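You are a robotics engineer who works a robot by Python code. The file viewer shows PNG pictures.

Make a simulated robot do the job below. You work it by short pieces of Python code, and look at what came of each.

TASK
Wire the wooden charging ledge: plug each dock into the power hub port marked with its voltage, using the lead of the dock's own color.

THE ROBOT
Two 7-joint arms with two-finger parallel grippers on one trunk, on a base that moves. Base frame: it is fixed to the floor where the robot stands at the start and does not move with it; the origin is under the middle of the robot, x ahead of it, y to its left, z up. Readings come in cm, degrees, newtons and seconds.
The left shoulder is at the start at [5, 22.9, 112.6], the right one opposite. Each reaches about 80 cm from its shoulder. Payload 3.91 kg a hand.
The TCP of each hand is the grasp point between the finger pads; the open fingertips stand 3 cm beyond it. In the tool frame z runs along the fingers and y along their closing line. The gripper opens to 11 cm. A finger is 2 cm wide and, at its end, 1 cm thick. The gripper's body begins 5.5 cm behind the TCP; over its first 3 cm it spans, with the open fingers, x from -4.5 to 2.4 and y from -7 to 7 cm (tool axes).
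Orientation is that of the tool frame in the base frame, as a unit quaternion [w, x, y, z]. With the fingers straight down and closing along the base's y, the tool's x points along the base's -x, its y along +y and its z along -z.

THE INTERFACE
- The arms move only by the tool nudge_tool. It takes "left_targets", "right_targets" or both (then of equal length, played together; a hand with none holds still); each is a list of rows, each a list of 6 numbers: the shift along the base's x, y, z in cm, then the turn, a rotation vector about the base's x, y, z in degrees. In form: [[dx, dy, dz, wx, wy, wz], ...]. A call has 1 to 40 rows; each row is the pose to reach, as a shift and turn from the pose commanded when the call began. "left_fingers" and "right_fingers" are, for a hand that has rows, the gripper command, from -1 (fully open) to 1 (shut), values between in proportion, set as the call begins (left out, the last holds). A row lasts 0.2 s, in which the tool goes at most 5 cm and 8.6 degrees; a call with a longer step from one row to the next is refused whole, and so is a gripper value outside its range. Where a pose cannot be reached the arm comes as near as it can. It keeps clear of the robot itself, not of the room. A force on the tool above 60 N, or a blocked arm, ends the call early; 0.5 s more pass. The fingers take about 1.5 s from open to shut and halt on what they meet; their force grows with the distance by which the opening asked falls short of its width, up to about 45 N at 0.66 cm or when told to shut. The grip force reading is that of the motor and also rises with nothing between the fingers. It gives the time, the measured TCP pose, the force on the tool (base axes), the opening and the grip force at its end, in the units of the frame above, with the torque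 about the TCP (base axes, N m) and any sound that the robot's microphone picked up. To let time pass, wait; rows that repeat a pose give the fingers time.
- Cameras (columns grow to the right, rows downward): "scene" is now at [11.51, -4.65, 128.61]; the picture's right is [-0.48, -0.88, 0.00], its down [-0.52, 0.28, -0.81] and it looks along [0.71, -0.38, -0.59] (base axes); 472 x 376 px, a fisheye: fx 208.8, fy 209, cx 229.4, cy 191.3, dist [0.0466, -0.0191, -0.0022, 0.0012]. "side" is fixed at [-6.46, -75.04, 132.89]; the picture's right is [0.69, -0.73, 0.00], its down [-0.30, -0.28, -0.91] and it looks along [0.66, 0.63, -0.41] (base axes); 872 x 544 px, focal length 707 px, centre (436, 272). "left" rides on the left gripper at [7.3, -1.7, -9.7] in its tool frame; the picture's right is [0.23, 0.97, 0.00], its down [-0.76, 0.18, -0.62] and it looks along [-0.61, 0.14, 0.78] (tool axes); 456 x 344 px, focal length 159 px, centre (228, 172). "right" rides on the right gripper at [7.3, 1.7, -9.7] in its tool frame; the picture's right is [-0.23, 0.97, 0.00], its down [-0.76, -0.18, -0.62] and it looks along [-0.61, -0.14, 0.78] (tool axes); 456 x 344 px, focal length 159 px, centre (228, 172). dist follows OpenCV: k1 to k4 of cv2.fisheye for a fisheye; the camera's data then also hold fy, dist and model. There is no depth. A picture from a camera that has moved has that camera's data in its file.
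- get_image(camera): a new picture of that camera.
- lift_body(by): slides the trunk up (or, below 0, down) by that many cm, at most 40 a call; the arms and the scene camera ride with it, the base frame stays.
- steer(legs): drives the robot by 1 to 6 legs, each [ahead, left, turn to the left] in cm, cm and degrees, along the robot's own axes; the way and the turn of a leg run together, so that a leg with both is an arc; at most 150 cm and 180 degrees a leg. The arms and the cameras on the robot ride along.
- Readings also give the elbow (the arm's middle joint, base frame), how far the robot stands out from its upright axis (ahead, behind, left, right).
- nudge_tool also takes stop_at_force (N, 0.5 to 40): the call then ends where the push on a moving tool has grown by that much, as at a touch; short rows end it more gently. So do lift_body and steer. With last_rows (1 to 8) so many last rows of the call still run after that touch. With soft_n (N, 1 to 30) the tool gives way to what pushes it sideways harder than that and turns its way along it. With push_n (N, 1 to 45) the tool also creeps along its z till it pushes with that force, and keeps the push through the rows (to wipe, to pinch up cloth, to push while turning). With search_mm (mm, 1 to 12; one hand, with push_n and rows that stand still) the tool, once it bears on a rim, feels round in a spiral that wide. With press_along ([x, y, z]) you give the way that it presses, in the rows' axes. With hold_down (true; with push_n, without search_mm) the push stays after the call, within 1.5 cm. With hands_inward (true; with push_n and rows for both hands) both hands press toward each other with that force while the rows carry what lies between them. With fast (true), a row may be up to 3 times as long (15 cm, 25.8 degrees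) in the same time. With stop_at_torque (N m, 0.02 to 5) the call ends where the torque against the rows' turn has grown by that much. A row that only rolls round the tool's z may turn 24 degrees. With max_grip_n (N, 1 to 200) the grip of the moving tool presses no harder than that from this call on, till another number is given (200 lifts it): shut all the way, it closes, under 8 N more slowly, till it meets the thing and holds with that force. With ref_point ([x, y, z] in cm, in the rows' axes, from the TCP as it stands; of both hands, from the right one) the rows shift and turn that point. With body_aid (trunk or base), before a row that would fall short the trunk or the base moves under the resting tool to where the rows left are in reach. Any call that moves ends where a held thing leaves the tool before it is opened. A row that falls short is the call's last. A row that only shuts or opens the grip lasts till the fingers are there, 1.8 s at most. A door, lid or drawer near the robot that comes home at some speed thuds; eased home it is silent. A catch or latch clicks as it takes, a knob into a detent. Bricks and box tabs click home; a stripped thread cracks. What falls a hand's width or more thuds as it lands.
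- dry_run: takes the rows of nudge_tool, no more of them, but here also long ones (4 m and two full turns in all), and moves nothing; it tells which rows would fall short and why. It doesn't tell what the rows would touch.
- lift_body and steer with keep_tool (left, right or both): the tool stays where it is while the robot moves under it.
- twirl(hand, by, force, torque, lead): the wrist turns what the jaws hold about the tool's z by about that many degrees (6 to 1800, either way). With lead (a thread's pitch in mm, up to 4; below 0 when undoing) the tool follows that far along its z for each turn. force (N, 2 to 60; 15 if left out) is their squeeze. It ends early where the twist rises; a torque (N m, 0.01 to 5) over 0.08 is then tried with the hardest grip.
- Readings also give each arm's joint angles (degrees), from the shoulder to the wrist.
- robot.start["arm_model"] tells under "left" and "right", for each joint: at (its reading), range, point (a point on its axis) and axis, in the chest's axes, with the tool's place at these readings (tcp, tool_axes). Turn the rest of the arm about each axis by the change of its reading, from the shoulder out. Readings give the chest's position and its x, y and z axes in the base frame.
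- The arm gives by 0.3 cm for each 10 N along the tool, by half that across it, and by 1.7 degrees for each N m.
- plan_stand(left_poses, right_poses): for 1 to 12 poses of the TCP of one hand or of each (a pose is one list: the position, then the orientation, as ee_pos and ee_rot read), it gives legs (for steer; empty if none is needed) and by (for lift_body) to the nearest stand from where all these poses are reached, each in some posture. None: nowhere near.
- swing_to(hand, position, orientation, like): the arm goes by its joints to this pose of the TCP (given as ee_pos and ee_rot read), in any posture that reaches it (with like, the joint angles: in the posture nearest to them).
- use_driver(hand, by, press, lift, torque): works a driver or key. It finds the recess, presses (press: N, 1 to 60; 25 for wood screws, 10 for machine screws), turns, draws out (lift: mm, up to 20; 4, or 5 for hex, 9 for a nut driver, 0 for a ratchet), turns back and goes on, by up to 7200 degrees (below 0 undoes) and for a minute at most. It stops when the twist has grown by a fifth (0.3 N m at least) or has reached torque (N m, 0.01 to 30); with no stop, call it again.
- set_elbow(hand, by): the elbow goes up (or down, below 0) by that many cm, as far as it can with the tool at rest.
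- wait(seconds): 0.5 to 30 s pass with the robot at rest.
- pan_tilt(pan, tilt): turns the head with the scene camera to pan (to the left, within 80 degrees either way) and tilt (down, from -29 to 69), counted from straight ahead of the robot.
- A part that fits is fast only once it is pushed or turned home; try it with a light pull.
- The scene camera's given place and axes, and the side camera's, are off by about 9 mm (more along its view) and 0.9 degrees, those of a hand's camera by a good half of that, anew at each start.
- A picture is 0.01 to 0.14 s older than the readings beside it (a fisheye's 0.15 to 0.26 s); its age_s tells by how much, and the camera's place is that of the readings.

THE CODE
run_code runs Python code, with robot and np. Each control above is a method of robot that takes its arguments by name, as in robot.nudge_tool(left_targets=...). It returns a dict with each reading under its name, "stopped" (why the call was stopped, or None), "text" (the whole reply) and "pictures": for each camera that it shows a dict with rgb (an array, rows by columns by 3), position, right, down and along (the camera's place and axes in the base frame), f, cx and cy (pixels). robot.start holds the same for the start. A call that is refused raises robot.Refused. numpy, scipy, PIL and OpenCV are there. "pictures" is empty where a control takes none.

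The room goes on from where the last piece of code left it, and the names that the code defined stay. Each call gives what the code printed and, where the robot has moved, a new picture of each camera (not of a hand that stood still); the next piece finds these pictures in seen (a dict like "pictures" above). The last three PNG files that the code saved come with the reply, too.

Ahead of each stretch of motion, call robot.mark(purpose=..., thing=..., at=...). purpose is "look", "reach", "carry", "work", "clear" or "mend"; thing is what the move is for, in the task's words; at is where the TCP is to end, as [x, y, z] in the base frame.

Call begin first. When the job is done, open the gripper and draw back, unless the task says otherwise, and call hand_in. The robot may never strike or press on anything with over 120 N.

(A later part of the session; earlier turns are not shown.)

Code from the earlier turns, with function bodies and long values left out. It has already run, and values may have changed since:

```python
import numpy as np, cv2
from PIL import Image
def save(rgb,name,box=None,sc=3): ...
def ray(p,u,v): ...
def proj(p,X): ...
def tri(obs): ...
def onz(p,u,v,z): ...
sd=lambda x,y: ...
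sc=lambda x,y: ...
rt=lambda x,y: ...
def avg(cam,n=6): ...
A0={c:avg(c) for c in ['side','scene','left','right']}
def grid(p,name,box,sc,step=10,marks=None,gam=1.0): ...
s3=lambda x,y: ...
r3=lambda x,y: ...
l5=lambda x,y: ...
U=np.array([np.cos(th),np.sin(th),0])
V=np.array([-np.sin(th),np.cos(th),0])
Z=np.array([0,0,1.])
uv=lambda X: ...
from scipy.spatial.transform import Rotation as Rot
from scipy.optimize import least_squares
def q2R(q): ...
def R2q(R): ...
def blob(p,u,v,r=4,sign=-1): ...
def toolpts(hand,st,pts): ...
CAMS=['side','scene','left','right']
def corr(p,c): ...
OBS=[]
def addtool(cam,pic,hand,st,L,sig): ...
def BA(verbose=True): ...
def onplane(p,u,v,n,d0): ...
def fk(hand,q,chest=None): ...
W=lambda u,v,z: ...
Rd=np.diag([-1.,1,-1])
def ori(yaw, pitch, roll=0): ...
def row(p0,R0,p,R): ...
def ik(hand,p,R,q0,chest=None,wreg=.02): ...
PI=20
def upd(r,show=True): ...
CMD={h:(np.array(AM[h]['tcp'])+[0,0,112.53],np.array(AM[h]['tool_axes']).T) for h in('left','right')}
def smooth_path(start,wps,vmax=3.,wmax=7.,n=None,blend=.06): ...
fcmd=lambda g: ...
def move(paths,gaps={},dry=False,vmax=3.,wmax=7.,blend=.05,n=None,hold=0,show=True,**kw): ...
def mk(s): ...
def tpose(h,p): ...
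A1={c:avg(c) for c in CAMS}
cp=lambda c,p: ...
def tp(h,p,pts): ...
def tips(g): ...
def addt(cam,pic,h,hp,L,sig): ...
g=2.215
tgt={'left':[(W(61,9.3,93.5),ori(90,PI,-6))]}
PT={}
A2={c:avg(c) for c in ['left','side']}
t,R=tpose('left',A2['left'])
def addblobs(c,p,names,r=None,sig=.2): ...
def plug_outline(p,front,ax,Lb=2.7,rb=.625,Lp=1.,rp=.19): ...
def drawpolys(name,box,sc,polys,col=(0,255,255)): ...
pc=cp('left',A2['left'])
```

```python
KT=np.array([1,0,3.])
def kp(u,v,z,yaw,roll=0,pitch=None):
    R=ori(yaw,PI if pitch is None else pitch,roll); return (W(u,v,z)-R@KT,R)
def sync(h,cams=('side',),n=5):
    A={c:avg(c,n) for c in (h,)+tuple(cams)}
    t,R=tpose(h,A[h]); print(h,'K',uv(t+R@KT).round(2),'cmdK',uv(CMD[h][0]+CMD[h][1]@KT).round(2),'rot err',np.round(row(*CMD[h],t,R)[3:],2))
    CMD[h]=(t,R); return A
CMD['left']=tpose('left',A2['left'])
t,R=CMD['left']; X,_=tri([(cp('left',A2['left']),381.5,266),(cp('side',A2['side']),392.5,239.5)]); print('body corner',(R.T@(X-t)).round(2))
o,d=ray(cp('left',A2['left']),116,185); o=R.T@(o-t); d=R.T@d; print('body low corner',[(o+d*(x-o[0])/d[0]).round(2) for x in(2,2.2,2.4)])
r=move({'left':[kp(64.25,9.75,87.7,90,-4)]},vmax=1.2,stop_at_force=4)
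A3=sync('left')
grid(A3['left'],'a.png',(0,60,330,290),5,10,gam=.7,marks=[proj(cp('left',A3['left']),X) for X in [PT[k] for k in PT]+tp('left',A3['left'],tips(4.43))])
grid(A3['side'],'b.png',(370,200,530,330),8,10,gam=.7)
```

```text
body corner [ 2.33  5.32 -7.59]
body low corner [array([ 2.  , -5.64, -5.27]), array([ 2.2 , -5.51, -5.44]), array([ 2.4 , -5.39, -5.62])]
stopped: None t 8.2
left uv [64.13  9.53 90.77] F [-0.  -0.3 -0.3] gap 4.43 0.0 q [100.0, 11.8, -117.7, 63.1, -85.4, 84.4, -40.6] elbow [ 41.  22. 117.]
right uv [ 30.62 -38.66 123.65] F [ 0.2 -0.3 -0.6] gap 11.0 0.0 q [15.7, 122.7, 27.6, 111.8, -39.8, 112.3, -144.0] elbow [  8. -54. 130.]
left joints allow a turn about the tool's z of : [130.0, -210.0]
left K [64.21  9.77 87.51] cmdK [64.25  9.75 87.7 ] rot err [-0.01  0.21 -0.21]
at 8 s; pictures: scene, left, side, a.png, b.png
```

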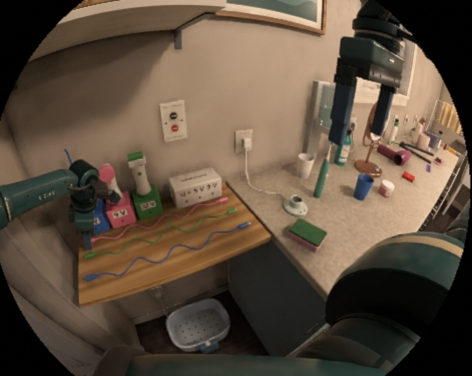

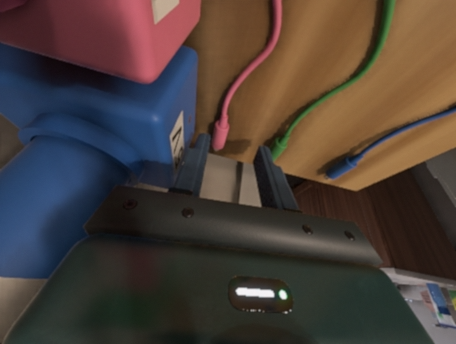

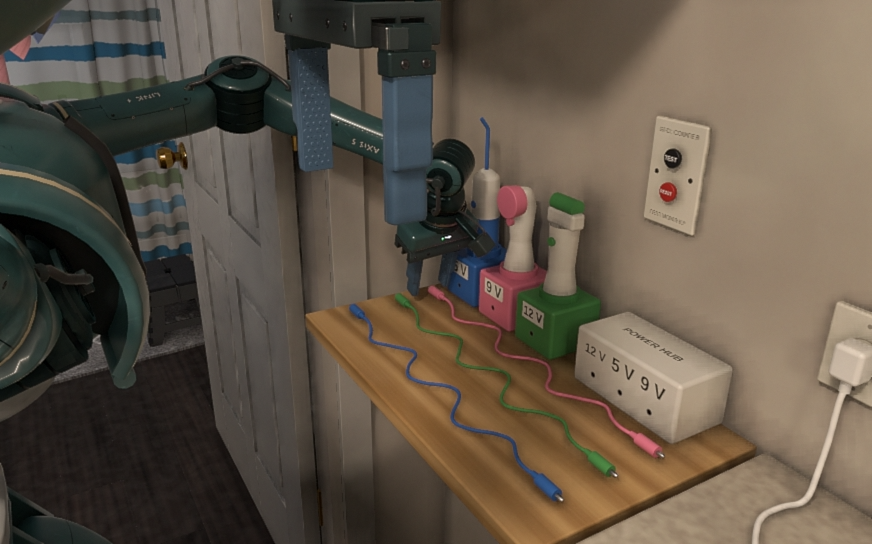

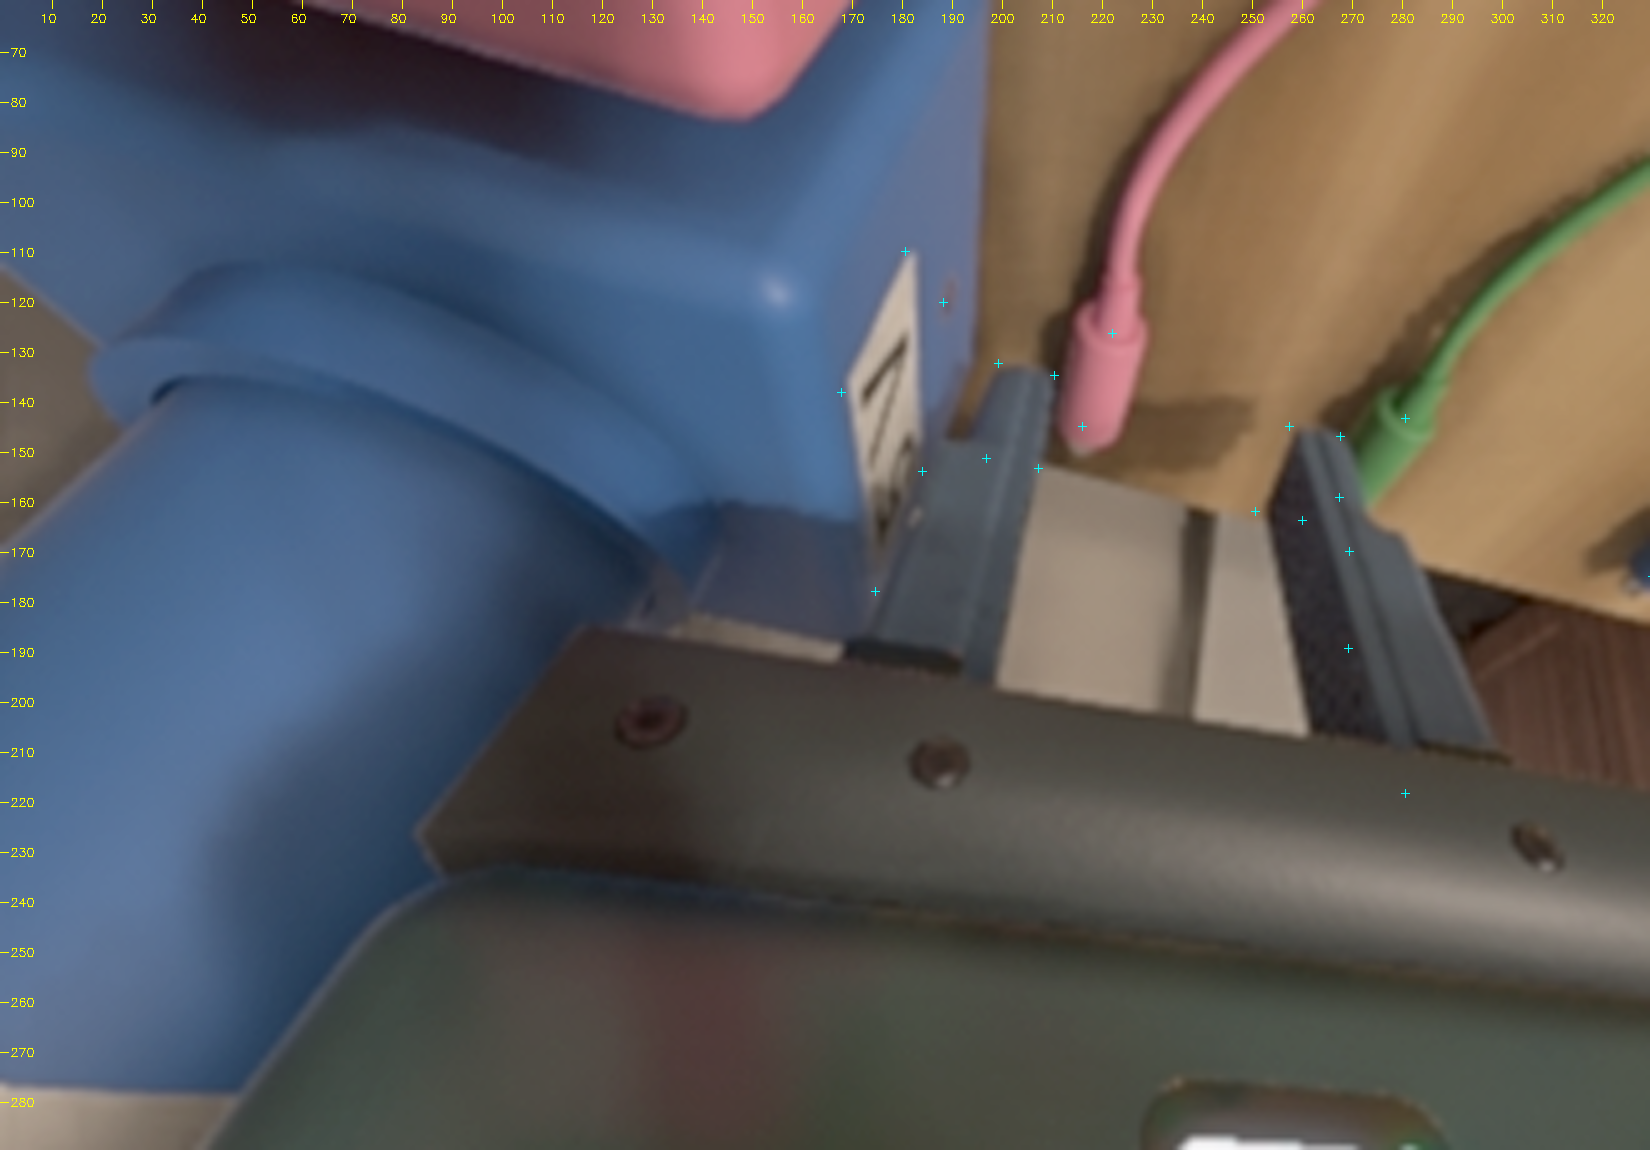

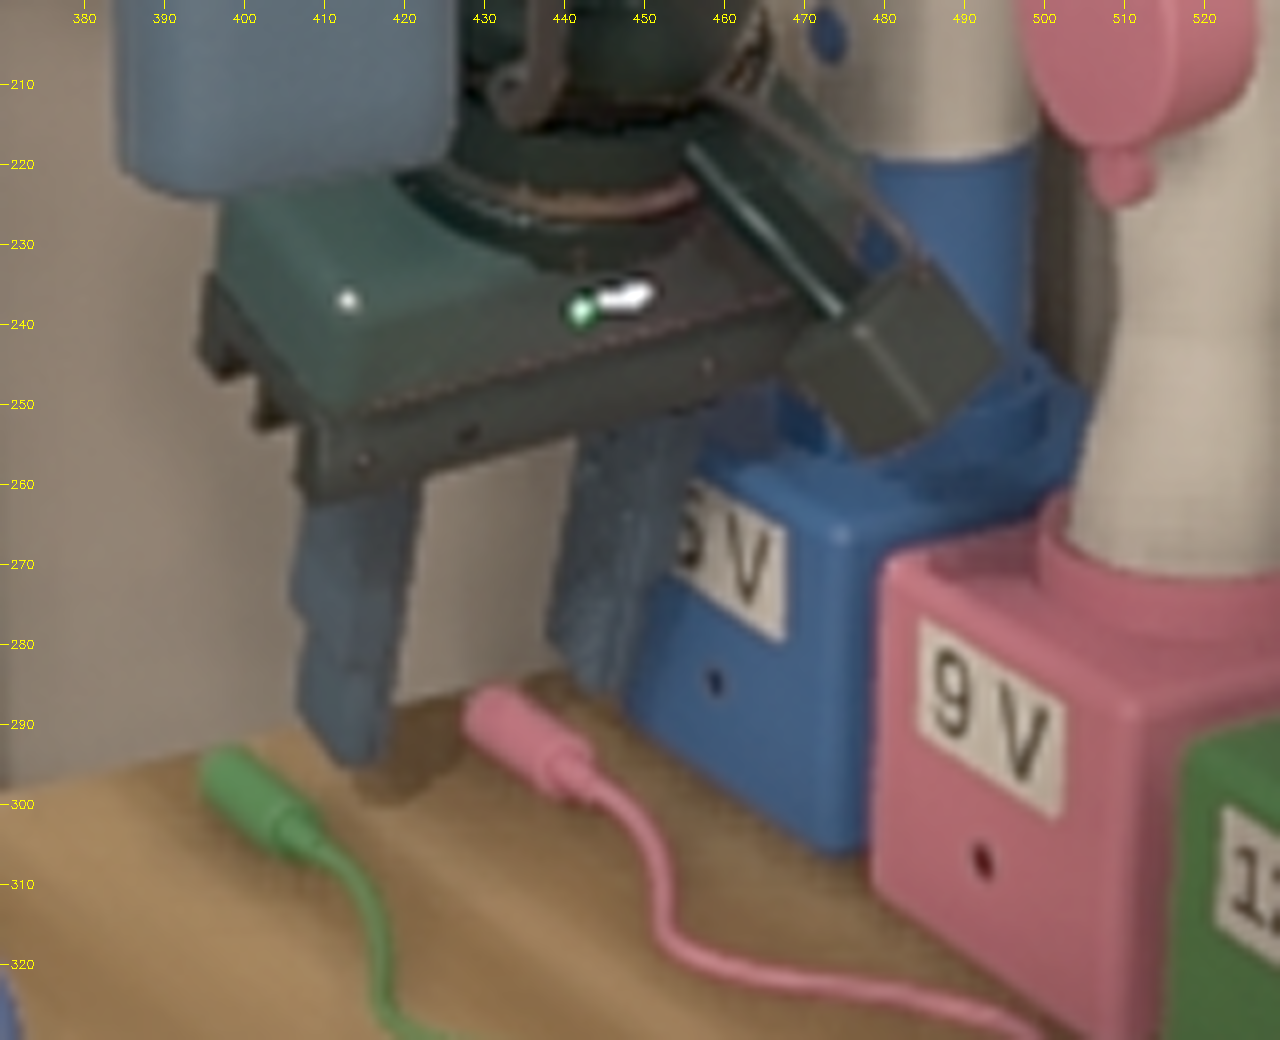

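```python
r=move({'left':[kp(64.38,9.75,86.26,90,-3)]},vmax=.6,stop_at_force=3)
B=sync('left',())
if r['stopped'] is None:
    r=move({'left':[kp(64.05,9.75,86.13,90,-1)]},{'left':0},n=3,hold=4)
    A4=sync('left')
    grid(A4['left'],'a.png',(160,80,300,210),8,10,gam=.7,marks=[proj(cp('left',A4['left']),X) for X in tp('left',A4['left'],tips(r['left_finger_gap']))])
    grid(A4['side'],'b.png',(380,240,480,330),10,10,gam=.7)
```

```text
stopped: None t 9.7
left uv [64.19  9.57 89.52] F [-0.1  0.6  0. ] gap 4.43 0.0 q [98.3, 10.6, -118.0, 60.6, -85.5, 84.4, -41.7] elbow [ 41.  22. 116.]
right uv [ 30.61 -38.65 123.65] F [-0.3 -0.3  0.6] gap 11.0 0.0 q [15.7, 122.7, 27.6, 111.8, -39.8, 112.3, -144.0] elbow [  8. -54. 130.]
left joints allow a turn about the tool's z of : [130.0, -220.0]
left K [64.35  9.71 86.44] cmdK [64.38  9.75 86.26] rot err [ 0.44 -0.1  -0.13]
stopped: None t 11.2
left uv [63.99  9.68 89.58] F [ 0.7 -0.5  2.4] gap 1.11 44.6 q [97.6, 10.4, -117.4, 59.1, -84.2, 85.4, -43.1] elbow [ 42.  22. 116.]
right uv [ 30.6  -38.66 123.65] F [ 0.1 -0.5  0. ] gap 11.0 0.1 q [15.7, 122.7, 27.6, 111.8, -39.8, 112.3, -144.0] elbow [  8. -54. 130.]
left_mean force : [0.76, 0.02, 2.23]
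right_mean force : [0.19, -0.18, -0.18]
left joints allow a turn about the tool's z of : [120.0, -220.0]
left K [64.14  9.81 86.36] cmdK [64.05  9.75 86.13] rot err [-0.32 -0.09  0.29]
at 11 s; pictures: scene, left, side, a.png, b.png
```

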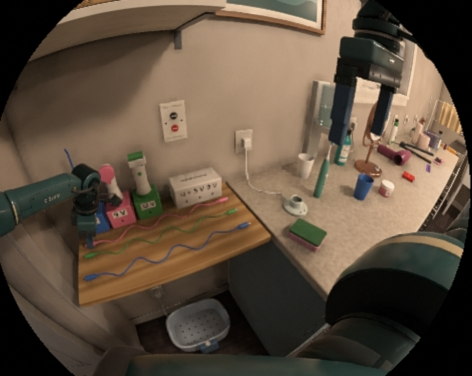

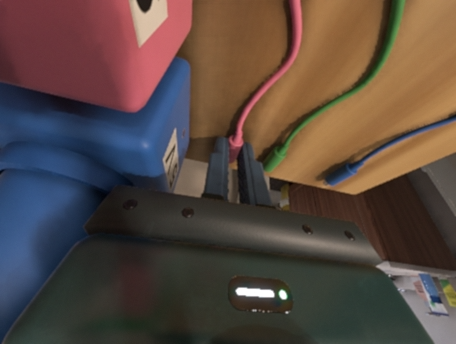

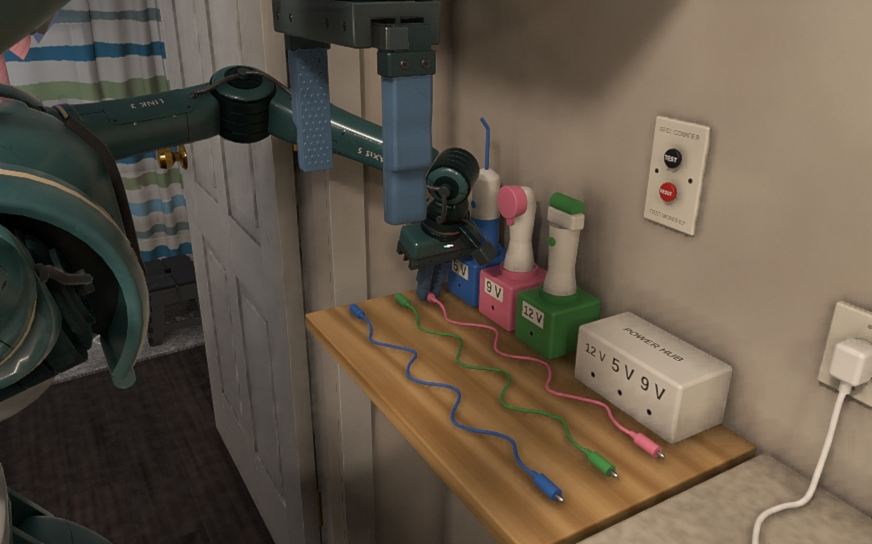

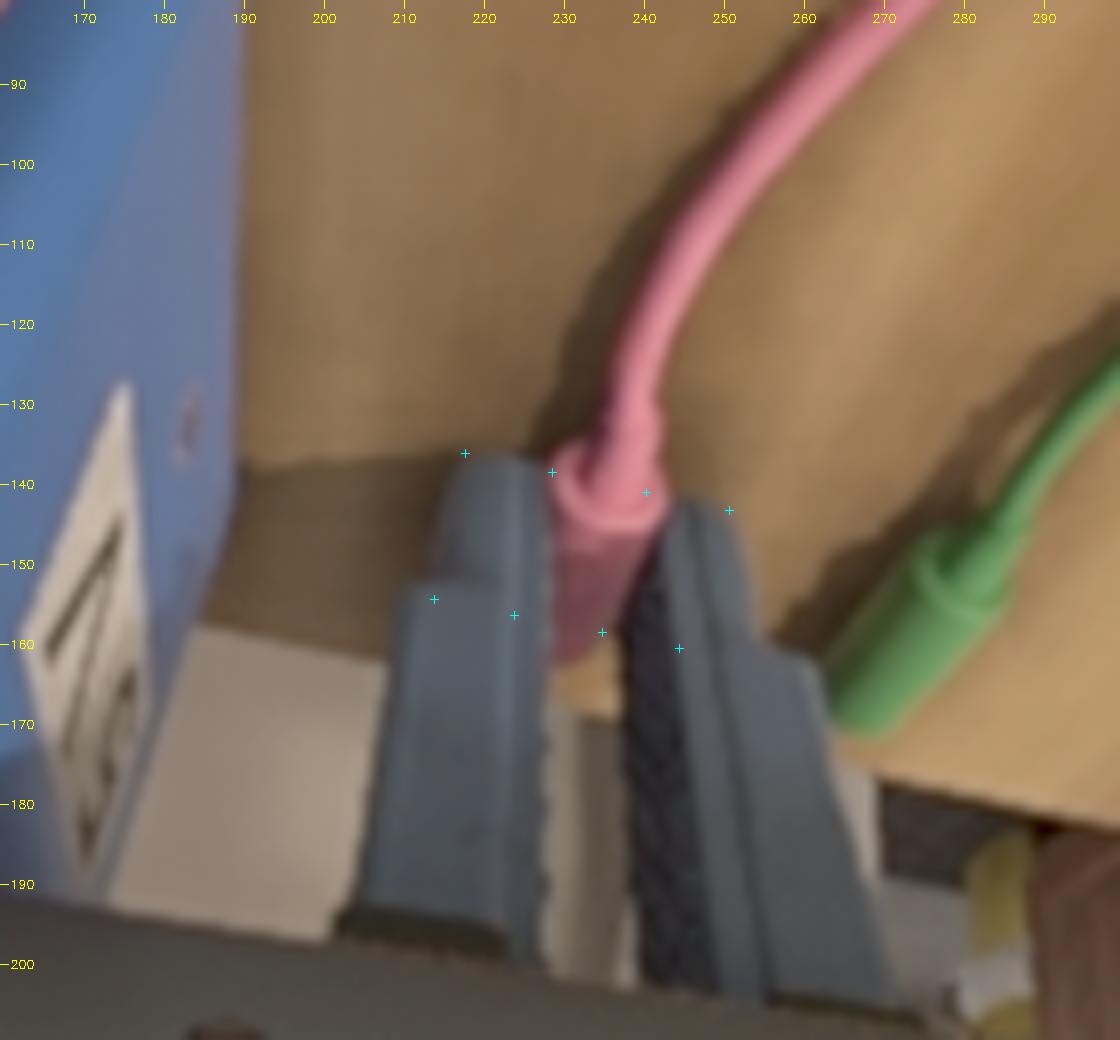

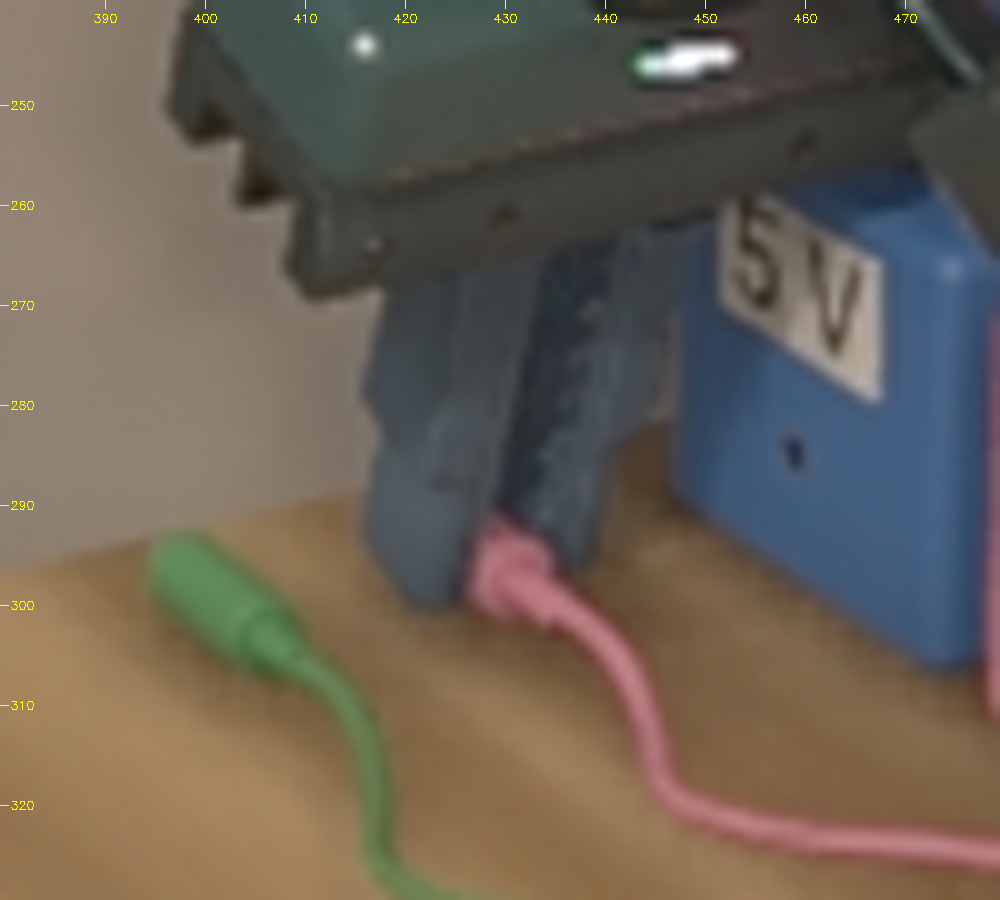

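```python
def pnp(c,p,L,sp=.1,sr=.2):
    q=cp(c,p)
    f=lambda x:np.concatenate([(proj(corr(q,x),PT[k] if isinstance(k,str) else k)-np.array(w))/s for k,w,s in L]+[x[:3]/sp,x[3:]/sr])
    s=least_squares(f,np.zeros(6)); print('before',(f(np.zeros(6))[:-6]).round(1),'after',s.fun[:-6].round(1),'x',s.x.round(2)); return corr(q,s.x)
q4=pnp('left',A4['left'],[('db',(183,133),.7),('lb1',(175,127),1),('lb2',(162,158),1),('lb3',(170.3,193),1.5),('gLr',(279.8,151.5),.7),('gLf',(267.3,168.3),.7)])
t,R=tpose('left',A4['left'])
X,e=tri([(cp('left',A4['left']),235.5,140.0),(cp('side',A4['side']),430.8,297.2)]); print(uv(X).round(2),e,(R.T@(X-t)).round(2))
for c,nm,box in [('left','a.png',(200,110,300,190)),('side','b.png',(390,270,470,320))]:
    grid(A4[c],nm,box,14,10,gam=.7,marks=[proj(cp(c,A4[c]),Y) for Y in tp('left',A4['left'],tips(1.11))])
    drawpolys(nm,box,14,plug_outline(cp(c,A4[c]),X+2.7*V,V,rb=.65))
```

```text
before [ 0.9 -2.3  0.7 -2.6  1.1  0.4  0.7  0.7  0.9 -1.3 -1.  -3.4] after [ 0.3 -0.6  0.1 -1.3  0.3  1.8  0.3  1.4  0.4  0.3 -1.4 -1.9] x [ 0.05 -0.04 -0.    0.2  -0.05 -0.09]
[64.09  9.5  86.64] [array([0.1, 0. ]), array([ 0.1, -0. ])] [1.19 0.05 2.62]
at 11 s; pictures: a.png, b.png
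```

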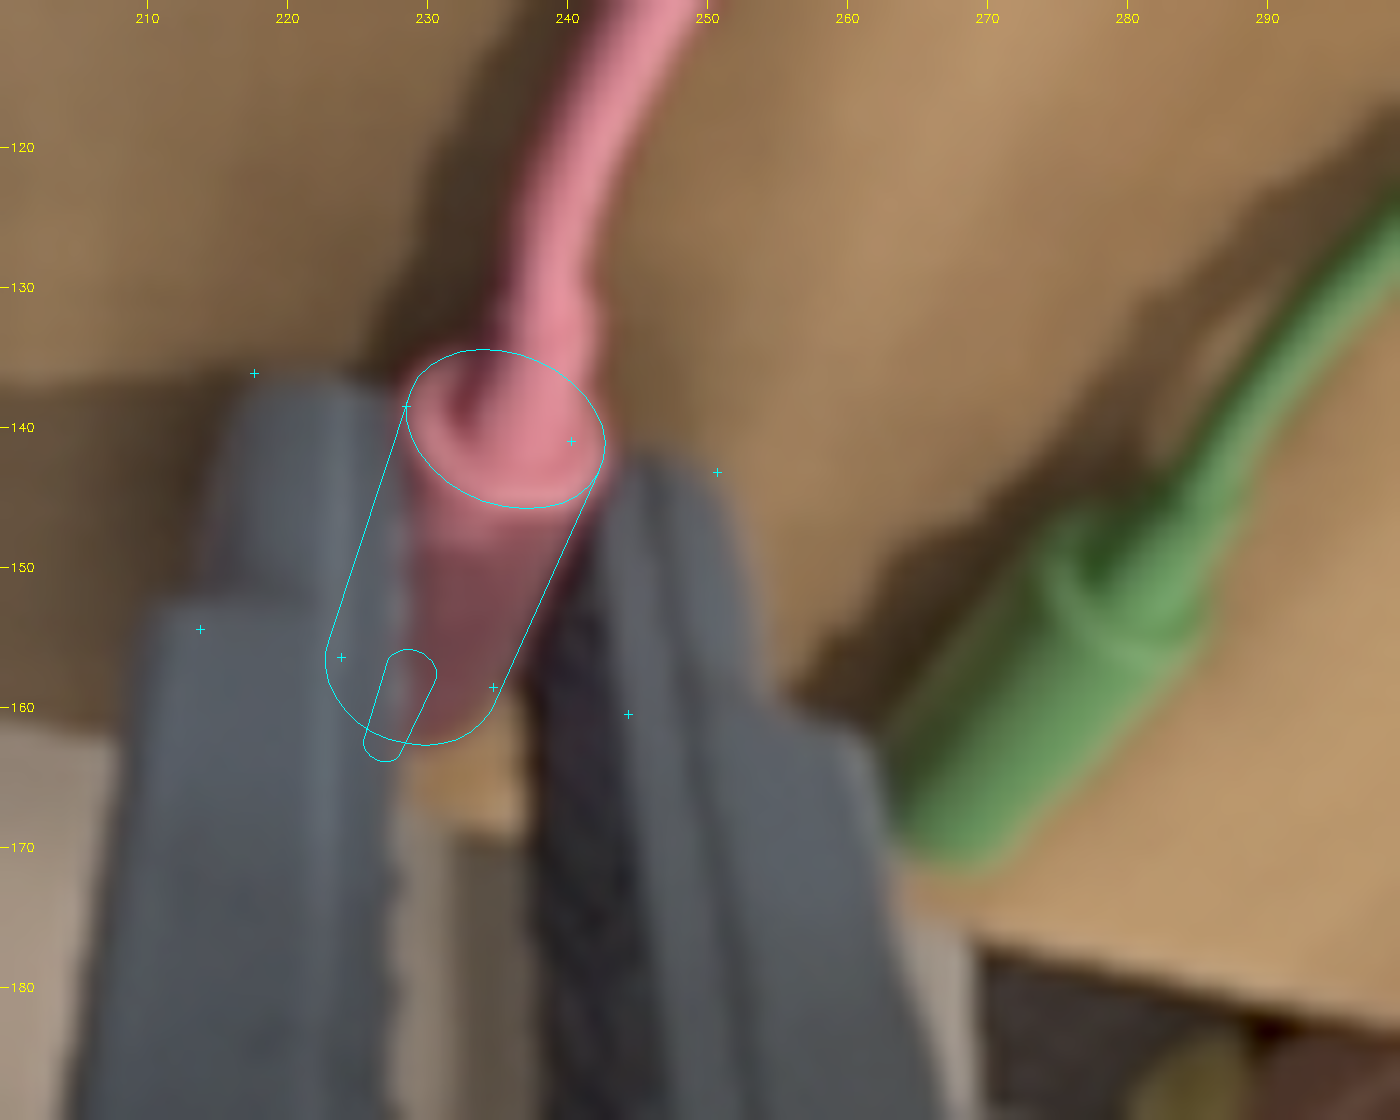

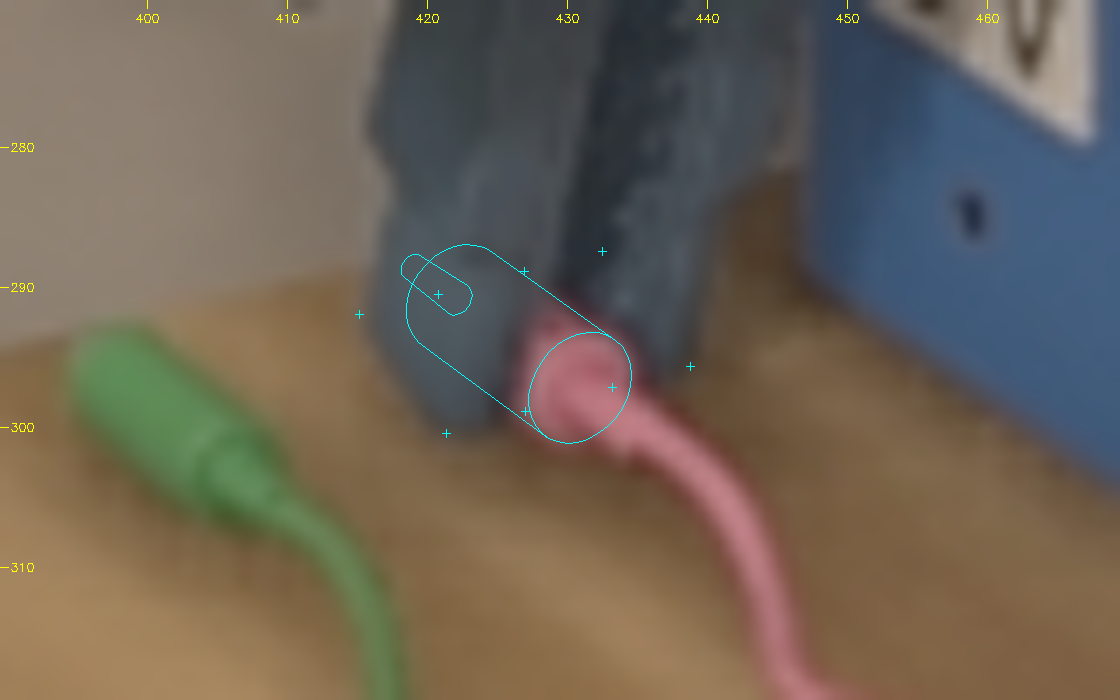

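```python
R=CMD['left'][1]; CMD['left']=(W(64.07,9.78,86.09)-R@KT,R)
LOG={'left':[],'right':[]}
def look(h,cams=('side',),n=5):
    A={c:avg(c,n) for c in (h,)+tuple(cams)}
    t,R=tpose(h,A[h]); print(h,'K',uv(t+R@KT).round(2),'cmdK',uv(CMD[h][0]+CMD[h][1]@KT).round(2),'rot err',np.round(row(*CMD[h],t,R)[3:],2))
    A['cmd']=CMD[h]; LOG[h].append(row(*CMD[h],t,R)); return A
end=kp(64.1,-.9,87.82,-.3)
robot.mark(purpose='carry',thing='pink lead, plug for the pink dock',at=list(end[0]))
tgt={'left':[kp(63.2,9.3,89.3,84),kp(61.8,5,92,50),kp(61.8,0,89.8,10),end]}
move(tgt,dry=True)
r=move(tgt,vmax=2.)
A5=look('left',('side','scene'))
def show_plug(h,A,back=.28,up=.48,port=None,tilt=0,scl=12):
    t,R=A['cmd']; Rp=R@Rd.T@Rot.from_euler('y',PI,degrees=True).as_matrix()
    ax=Rp[:,0]; rear=t+R@KT-back*ax+up*Rp[:,2]; ax=ax+np.tan(np.radians(tilt))*Rp[:,2]
    print('model tip',uv(rear+3.7*ax).round(2),'port',None if port is None else uv(PT[port]).round(2))
    for c,nm,w in [(h,'a.png',45),('side','b.png',40)]:
        q=cp(c,A[c]); m=proj(q,rear+2.5*ax).astype(int); box=(m[0]-w,m[1]-w,m[0]+w,m[1]+w)
        grid(A[c],nm,box,scl,10,gam=.7,marks=[] if port is None else [proj(q,PT[port])])
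        raw=np.array(Image.open(nm)); drawpolys(nm,box,scl,plug_outline(q,rear+2.7*ax,ax,rb=.65))
        ov=np.array(Image.open(nm)); grid(A[c],nm,box,scl,10,gam=.7); Image.fromarray(np.hstack([np.array(Image.open(nm)),ov])).save(nm)
show_plug('left',A5,port='dp',scl=11)
```

```text
16 every row is in reach
stopped: None t 14.8
left uv [64.03 -0.77 91.04] F [ 0.  0. -1.] gap 1.11 45.3 q [100.2, 12.8, -112.8, 76.3, -93.8, 63.6, -114.0] elbow [ 41.  23. 117.]
right uv [ 30.63 -38.64 123.65] F [ 0.8 -0.5 -0.6] gap 11.0 0.1 q [15.7, 122.7, 27.6, 111.8, -39.8, 112.3, -144.0] elbow [  8. -54. 130.]
left joints allow a turn about the tool's z of : [50.0, -290.0]
left K [64.06 -0.91 87.89] cmdK [64.1  -0.9  87.82] rot err [ 0.05  0.07 -0.07]
model tip [67.52 -0.92 88.3 ] port [68.19 -0.9  88.3 ]
at 15 s; pictures: scene, left, side, a.png, b.png
```

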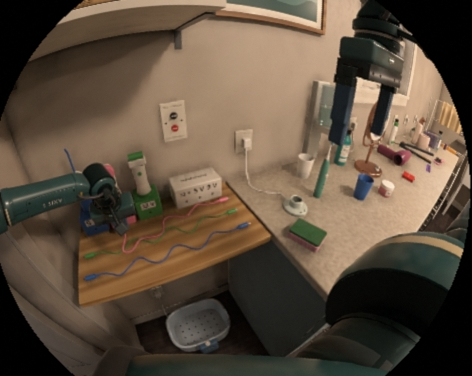

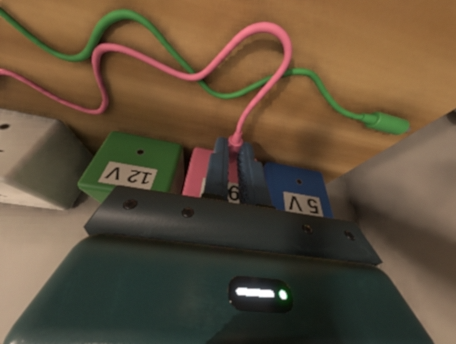

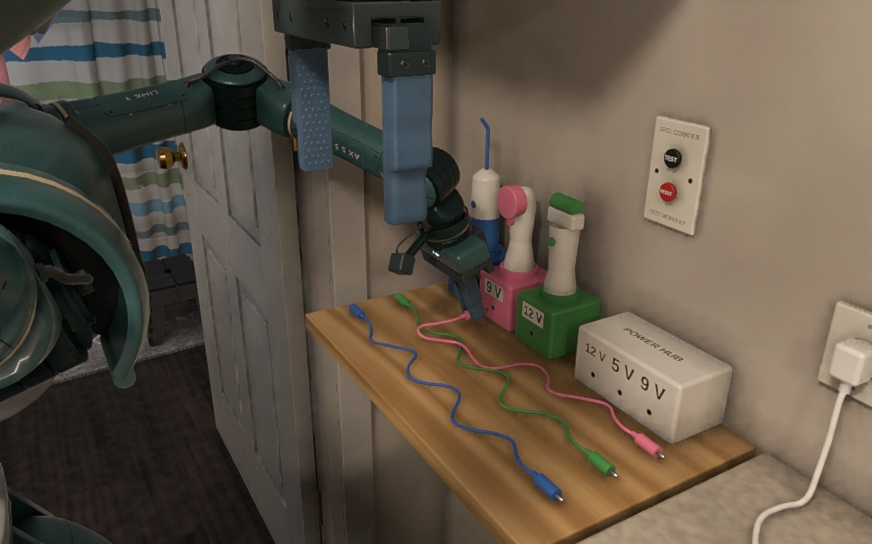

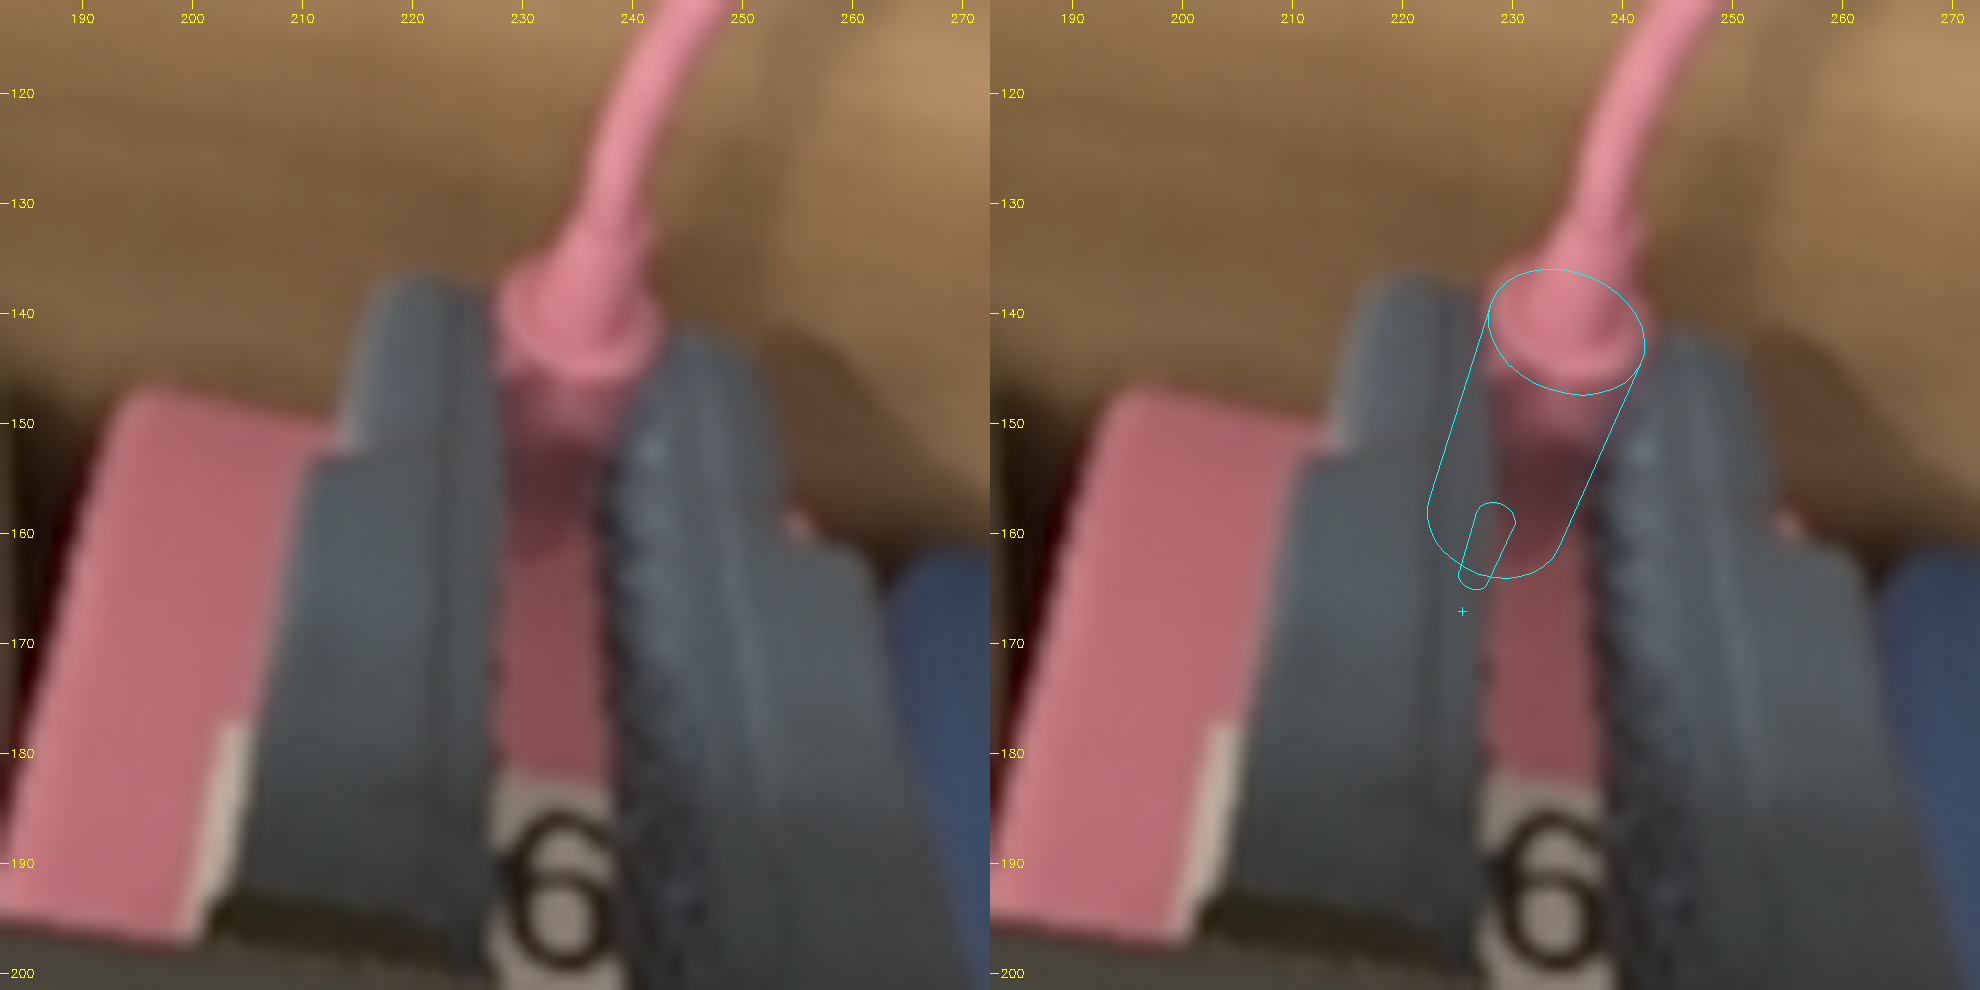

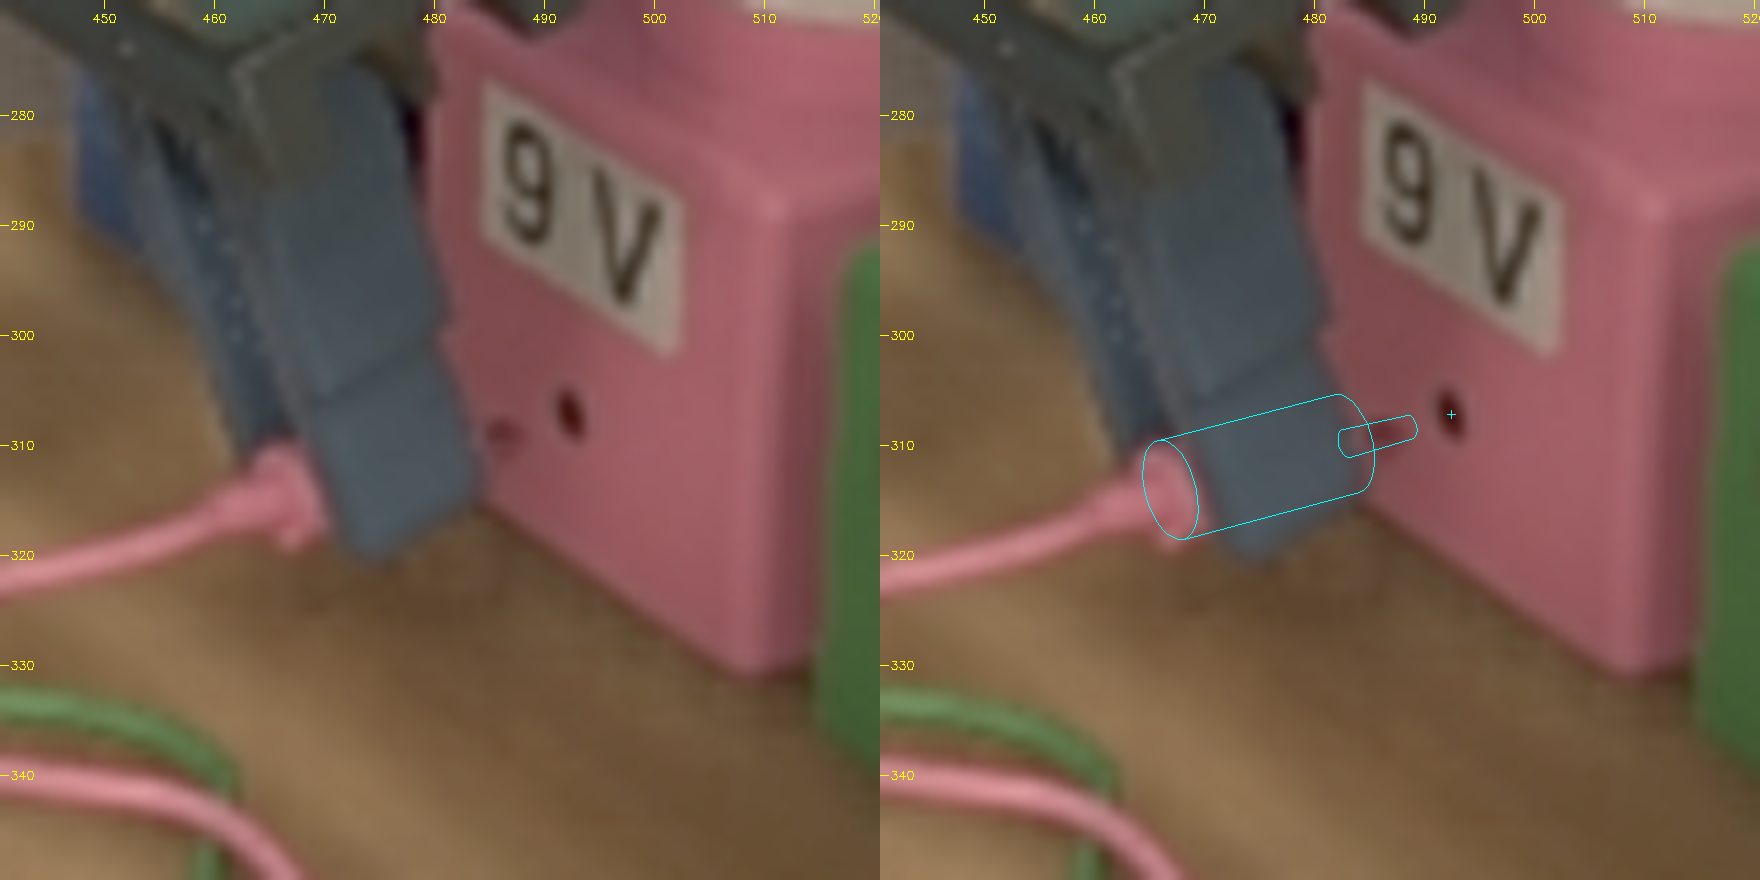

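```python
def portobs(c,p,names):
    L=[]
    for k in names:
        w=proj(cp(c,p),PT[k]); rr=int(np.clip(round(.5*p['f']/((PT[k]-p['position'])@p['along']))+1,2,9))
        try: b=blob(p,*w,rr)
        except Exception as e: continue
        print(c,k,b.round(2),(b-w).round(2))
        if np.linalg.norm(b-w)<5: L.append((k,b,.3))
    return L
L=portobs('left',A5['left'],['dg','db'])
q5=pnp('left',A5['left'],L)
X,e=tri([(q5,235.2,140.3),(cp('side',A5['side']),466.3,314.6)]); print(uv(X).round(2),e)
print('pin',uv(onplane(cp('side',A5['side']),486.3,308.9,V,uv(X)[1])).round(2))
grid(A5['left'],'a.png',(0,100,350,230),5,10,gam=.7,marks=[proj(q5,PT[k]) for k in PT])
```

```text
left dg [139.79 151.58] [-1.06  0.56]
left db [298.74 181.24] [-0.14  0.31]
before [ 3.5 -1.9  0.5 -1. ] after [ 0.3 -0.2 -0.2  0.1] x [ 0.04 -0.04  0.07  0.03  0.05  0.08]
[63.75 -0.86 88.19] [array([-0.1,  0.2]), array([-0.1,  0.1])]
pin [67.16 -0.86 88.26]
at 15 s; pictures: a.png
```

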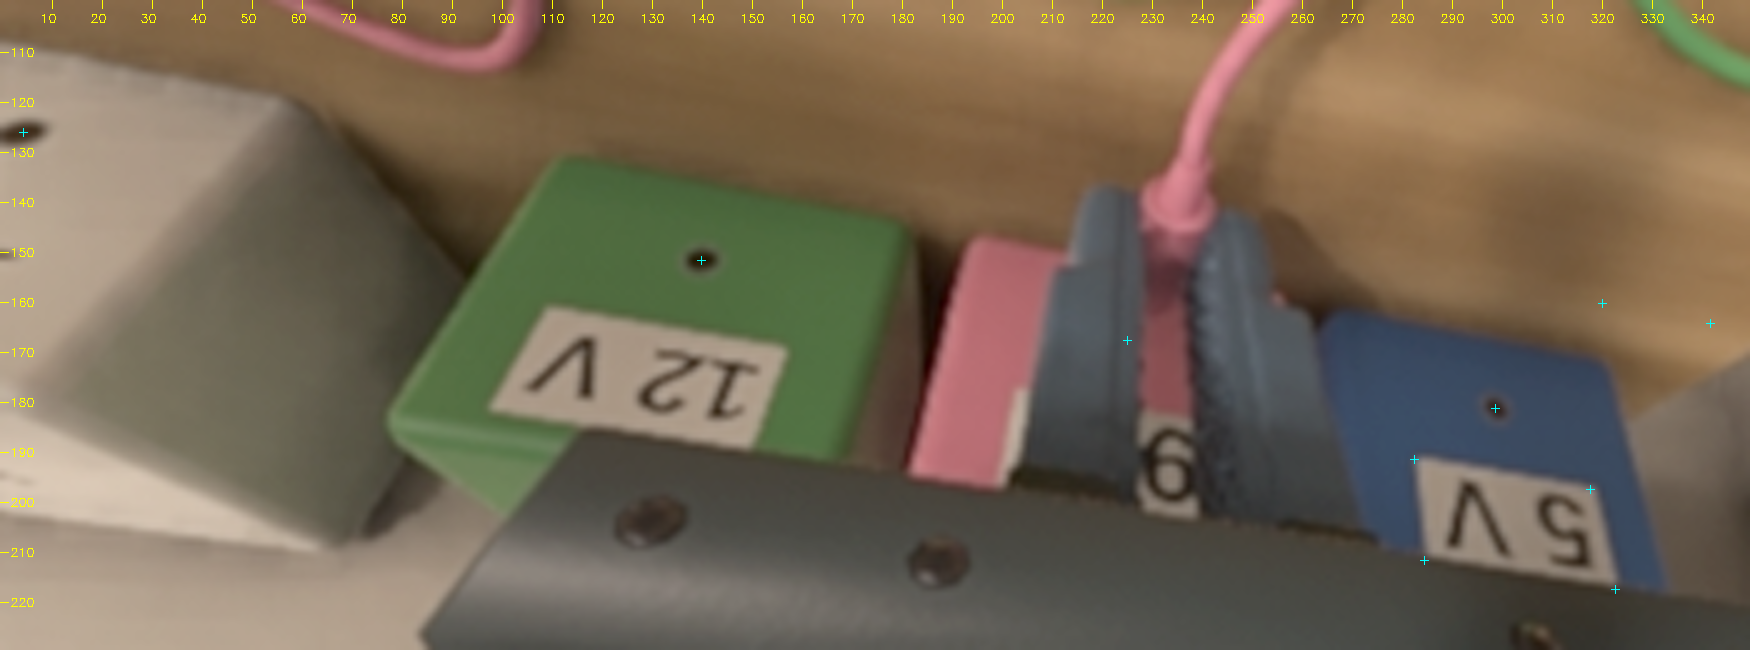

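```python
UA=Rot.from_euler('z',-.3,degrees=True).apply(U)
robot.mark(purpose='work',thing='pink lead into the pink dock',at=list(kp(65.85,-.93,87.87,-.3)[0]))
r=move({'left':[kp(64.5,-.93,87.87,-.3),kp(65.25,-.935,87.87,-.3)]},vmax=.17,stop_at_force=3)
if r['stopped'] is None:
    r=upd(robot.nudge_tool(left_targets=[[0]*6]*8,push_n=15,press_along=[float(x) for x in UA]))
print(r['text'])
A6=look('left')
A6['cmd']=tpose('left',A6['left']); show_plug('left',A6,port='dp',up=.42,scl=11)
```

```text
stopped: stopped in row 9 (left hand): the force on the tool changed by as much as was asked; the commanded pose now lies on the row's line, as far along as the tool got t 17.4
left uv [65.04 -0.83 91.17] F [0.7 0.5 0. ] gap 1.11 44.9 q [99.6, 11.8, -112.4, 73.3, -93.2, 63.7, -116.1] elbow [ 42.  22. 117.]
right uv [ 30.62 -38.66 123.65] F [0.  0.6 0.7] gap 11.0 0.1 q [15.7, 122.7, 27.6, 111.8, -39.8, 112.3, -144.0] elbow [  8. -54. 130.]
left joints allow a turn about the tool's z of : [50.0, -290.0]
stopped in row 9 (left hand) : the force on the tool changed by as much as was asked; the commanded pose now lies on the row's line, as far along as the tool got
time_s: 17.4
left_ee_pos: [62.29, -18.72, 91.17]
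left_ee_rot: [0.171, 0.139, 0.975, -0.024]
left_wrist_force: [0.8, 0.3, 0.0]
left_wrist_torque: [0.01, -0.03, -0.02]
left_finger_gap: 1.11
left_finger_force: 44.9
left_joint angles: [99.6, 11.8, -112.4, 73.3, -93.2, 63.7, -116.1]
left_elbow: [46.08, 10.05, 117.04]
right_ee_pos: [18.78, -45.6, 123.65]
right_ee_rot: [-0.001, 0.139, 0.99, 0.0]
right_wrist_force: [0.2, 0.6, 0.7]
right_wrist_torque: [0.01, 0.01, -0.01]
right_finger_gap: 11.0
right_finger_force: 0.1
right_joint angles: [15.7, 122.7, 27.6, 111.8, -39.8, 112.3, -144.0]
right_elbow: [-7.24, -53.73, 129.84]
left joints allow a turn about the tool's z of: [50.0, -290.0]
trunk travel left (down, up): [-34.6, 15.7]
robot x, y, heading: [4.37, -6.69, -15.9]
stands out: [61.3, 29.5, 34.6, 55.9]
chest position: [4.29, -6.47, 112.58]
chest axes: [[0.9612, -0.2757, 0.0], [0.2757, 0.9612, 0.0], [0.0, 0.0, 1.0]]
head pan, tilt: [-28.5, 36.4]
stopped in row 9 (left hand): the force on the tool changed by as much as was asked; the commanded pose now lies on the row's line, as far along as the tool got
left K [65.07 -0.91 87.89] cmdK [65.12 -0.82 88.01] rot err [ 0.05 -0.02 -0.09]
model tip [68.49 -0.93 88.31] port [68.19 -0.9  88.3 ]
at 17 s; pictures: scene, left, side, a.png, b.png
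```

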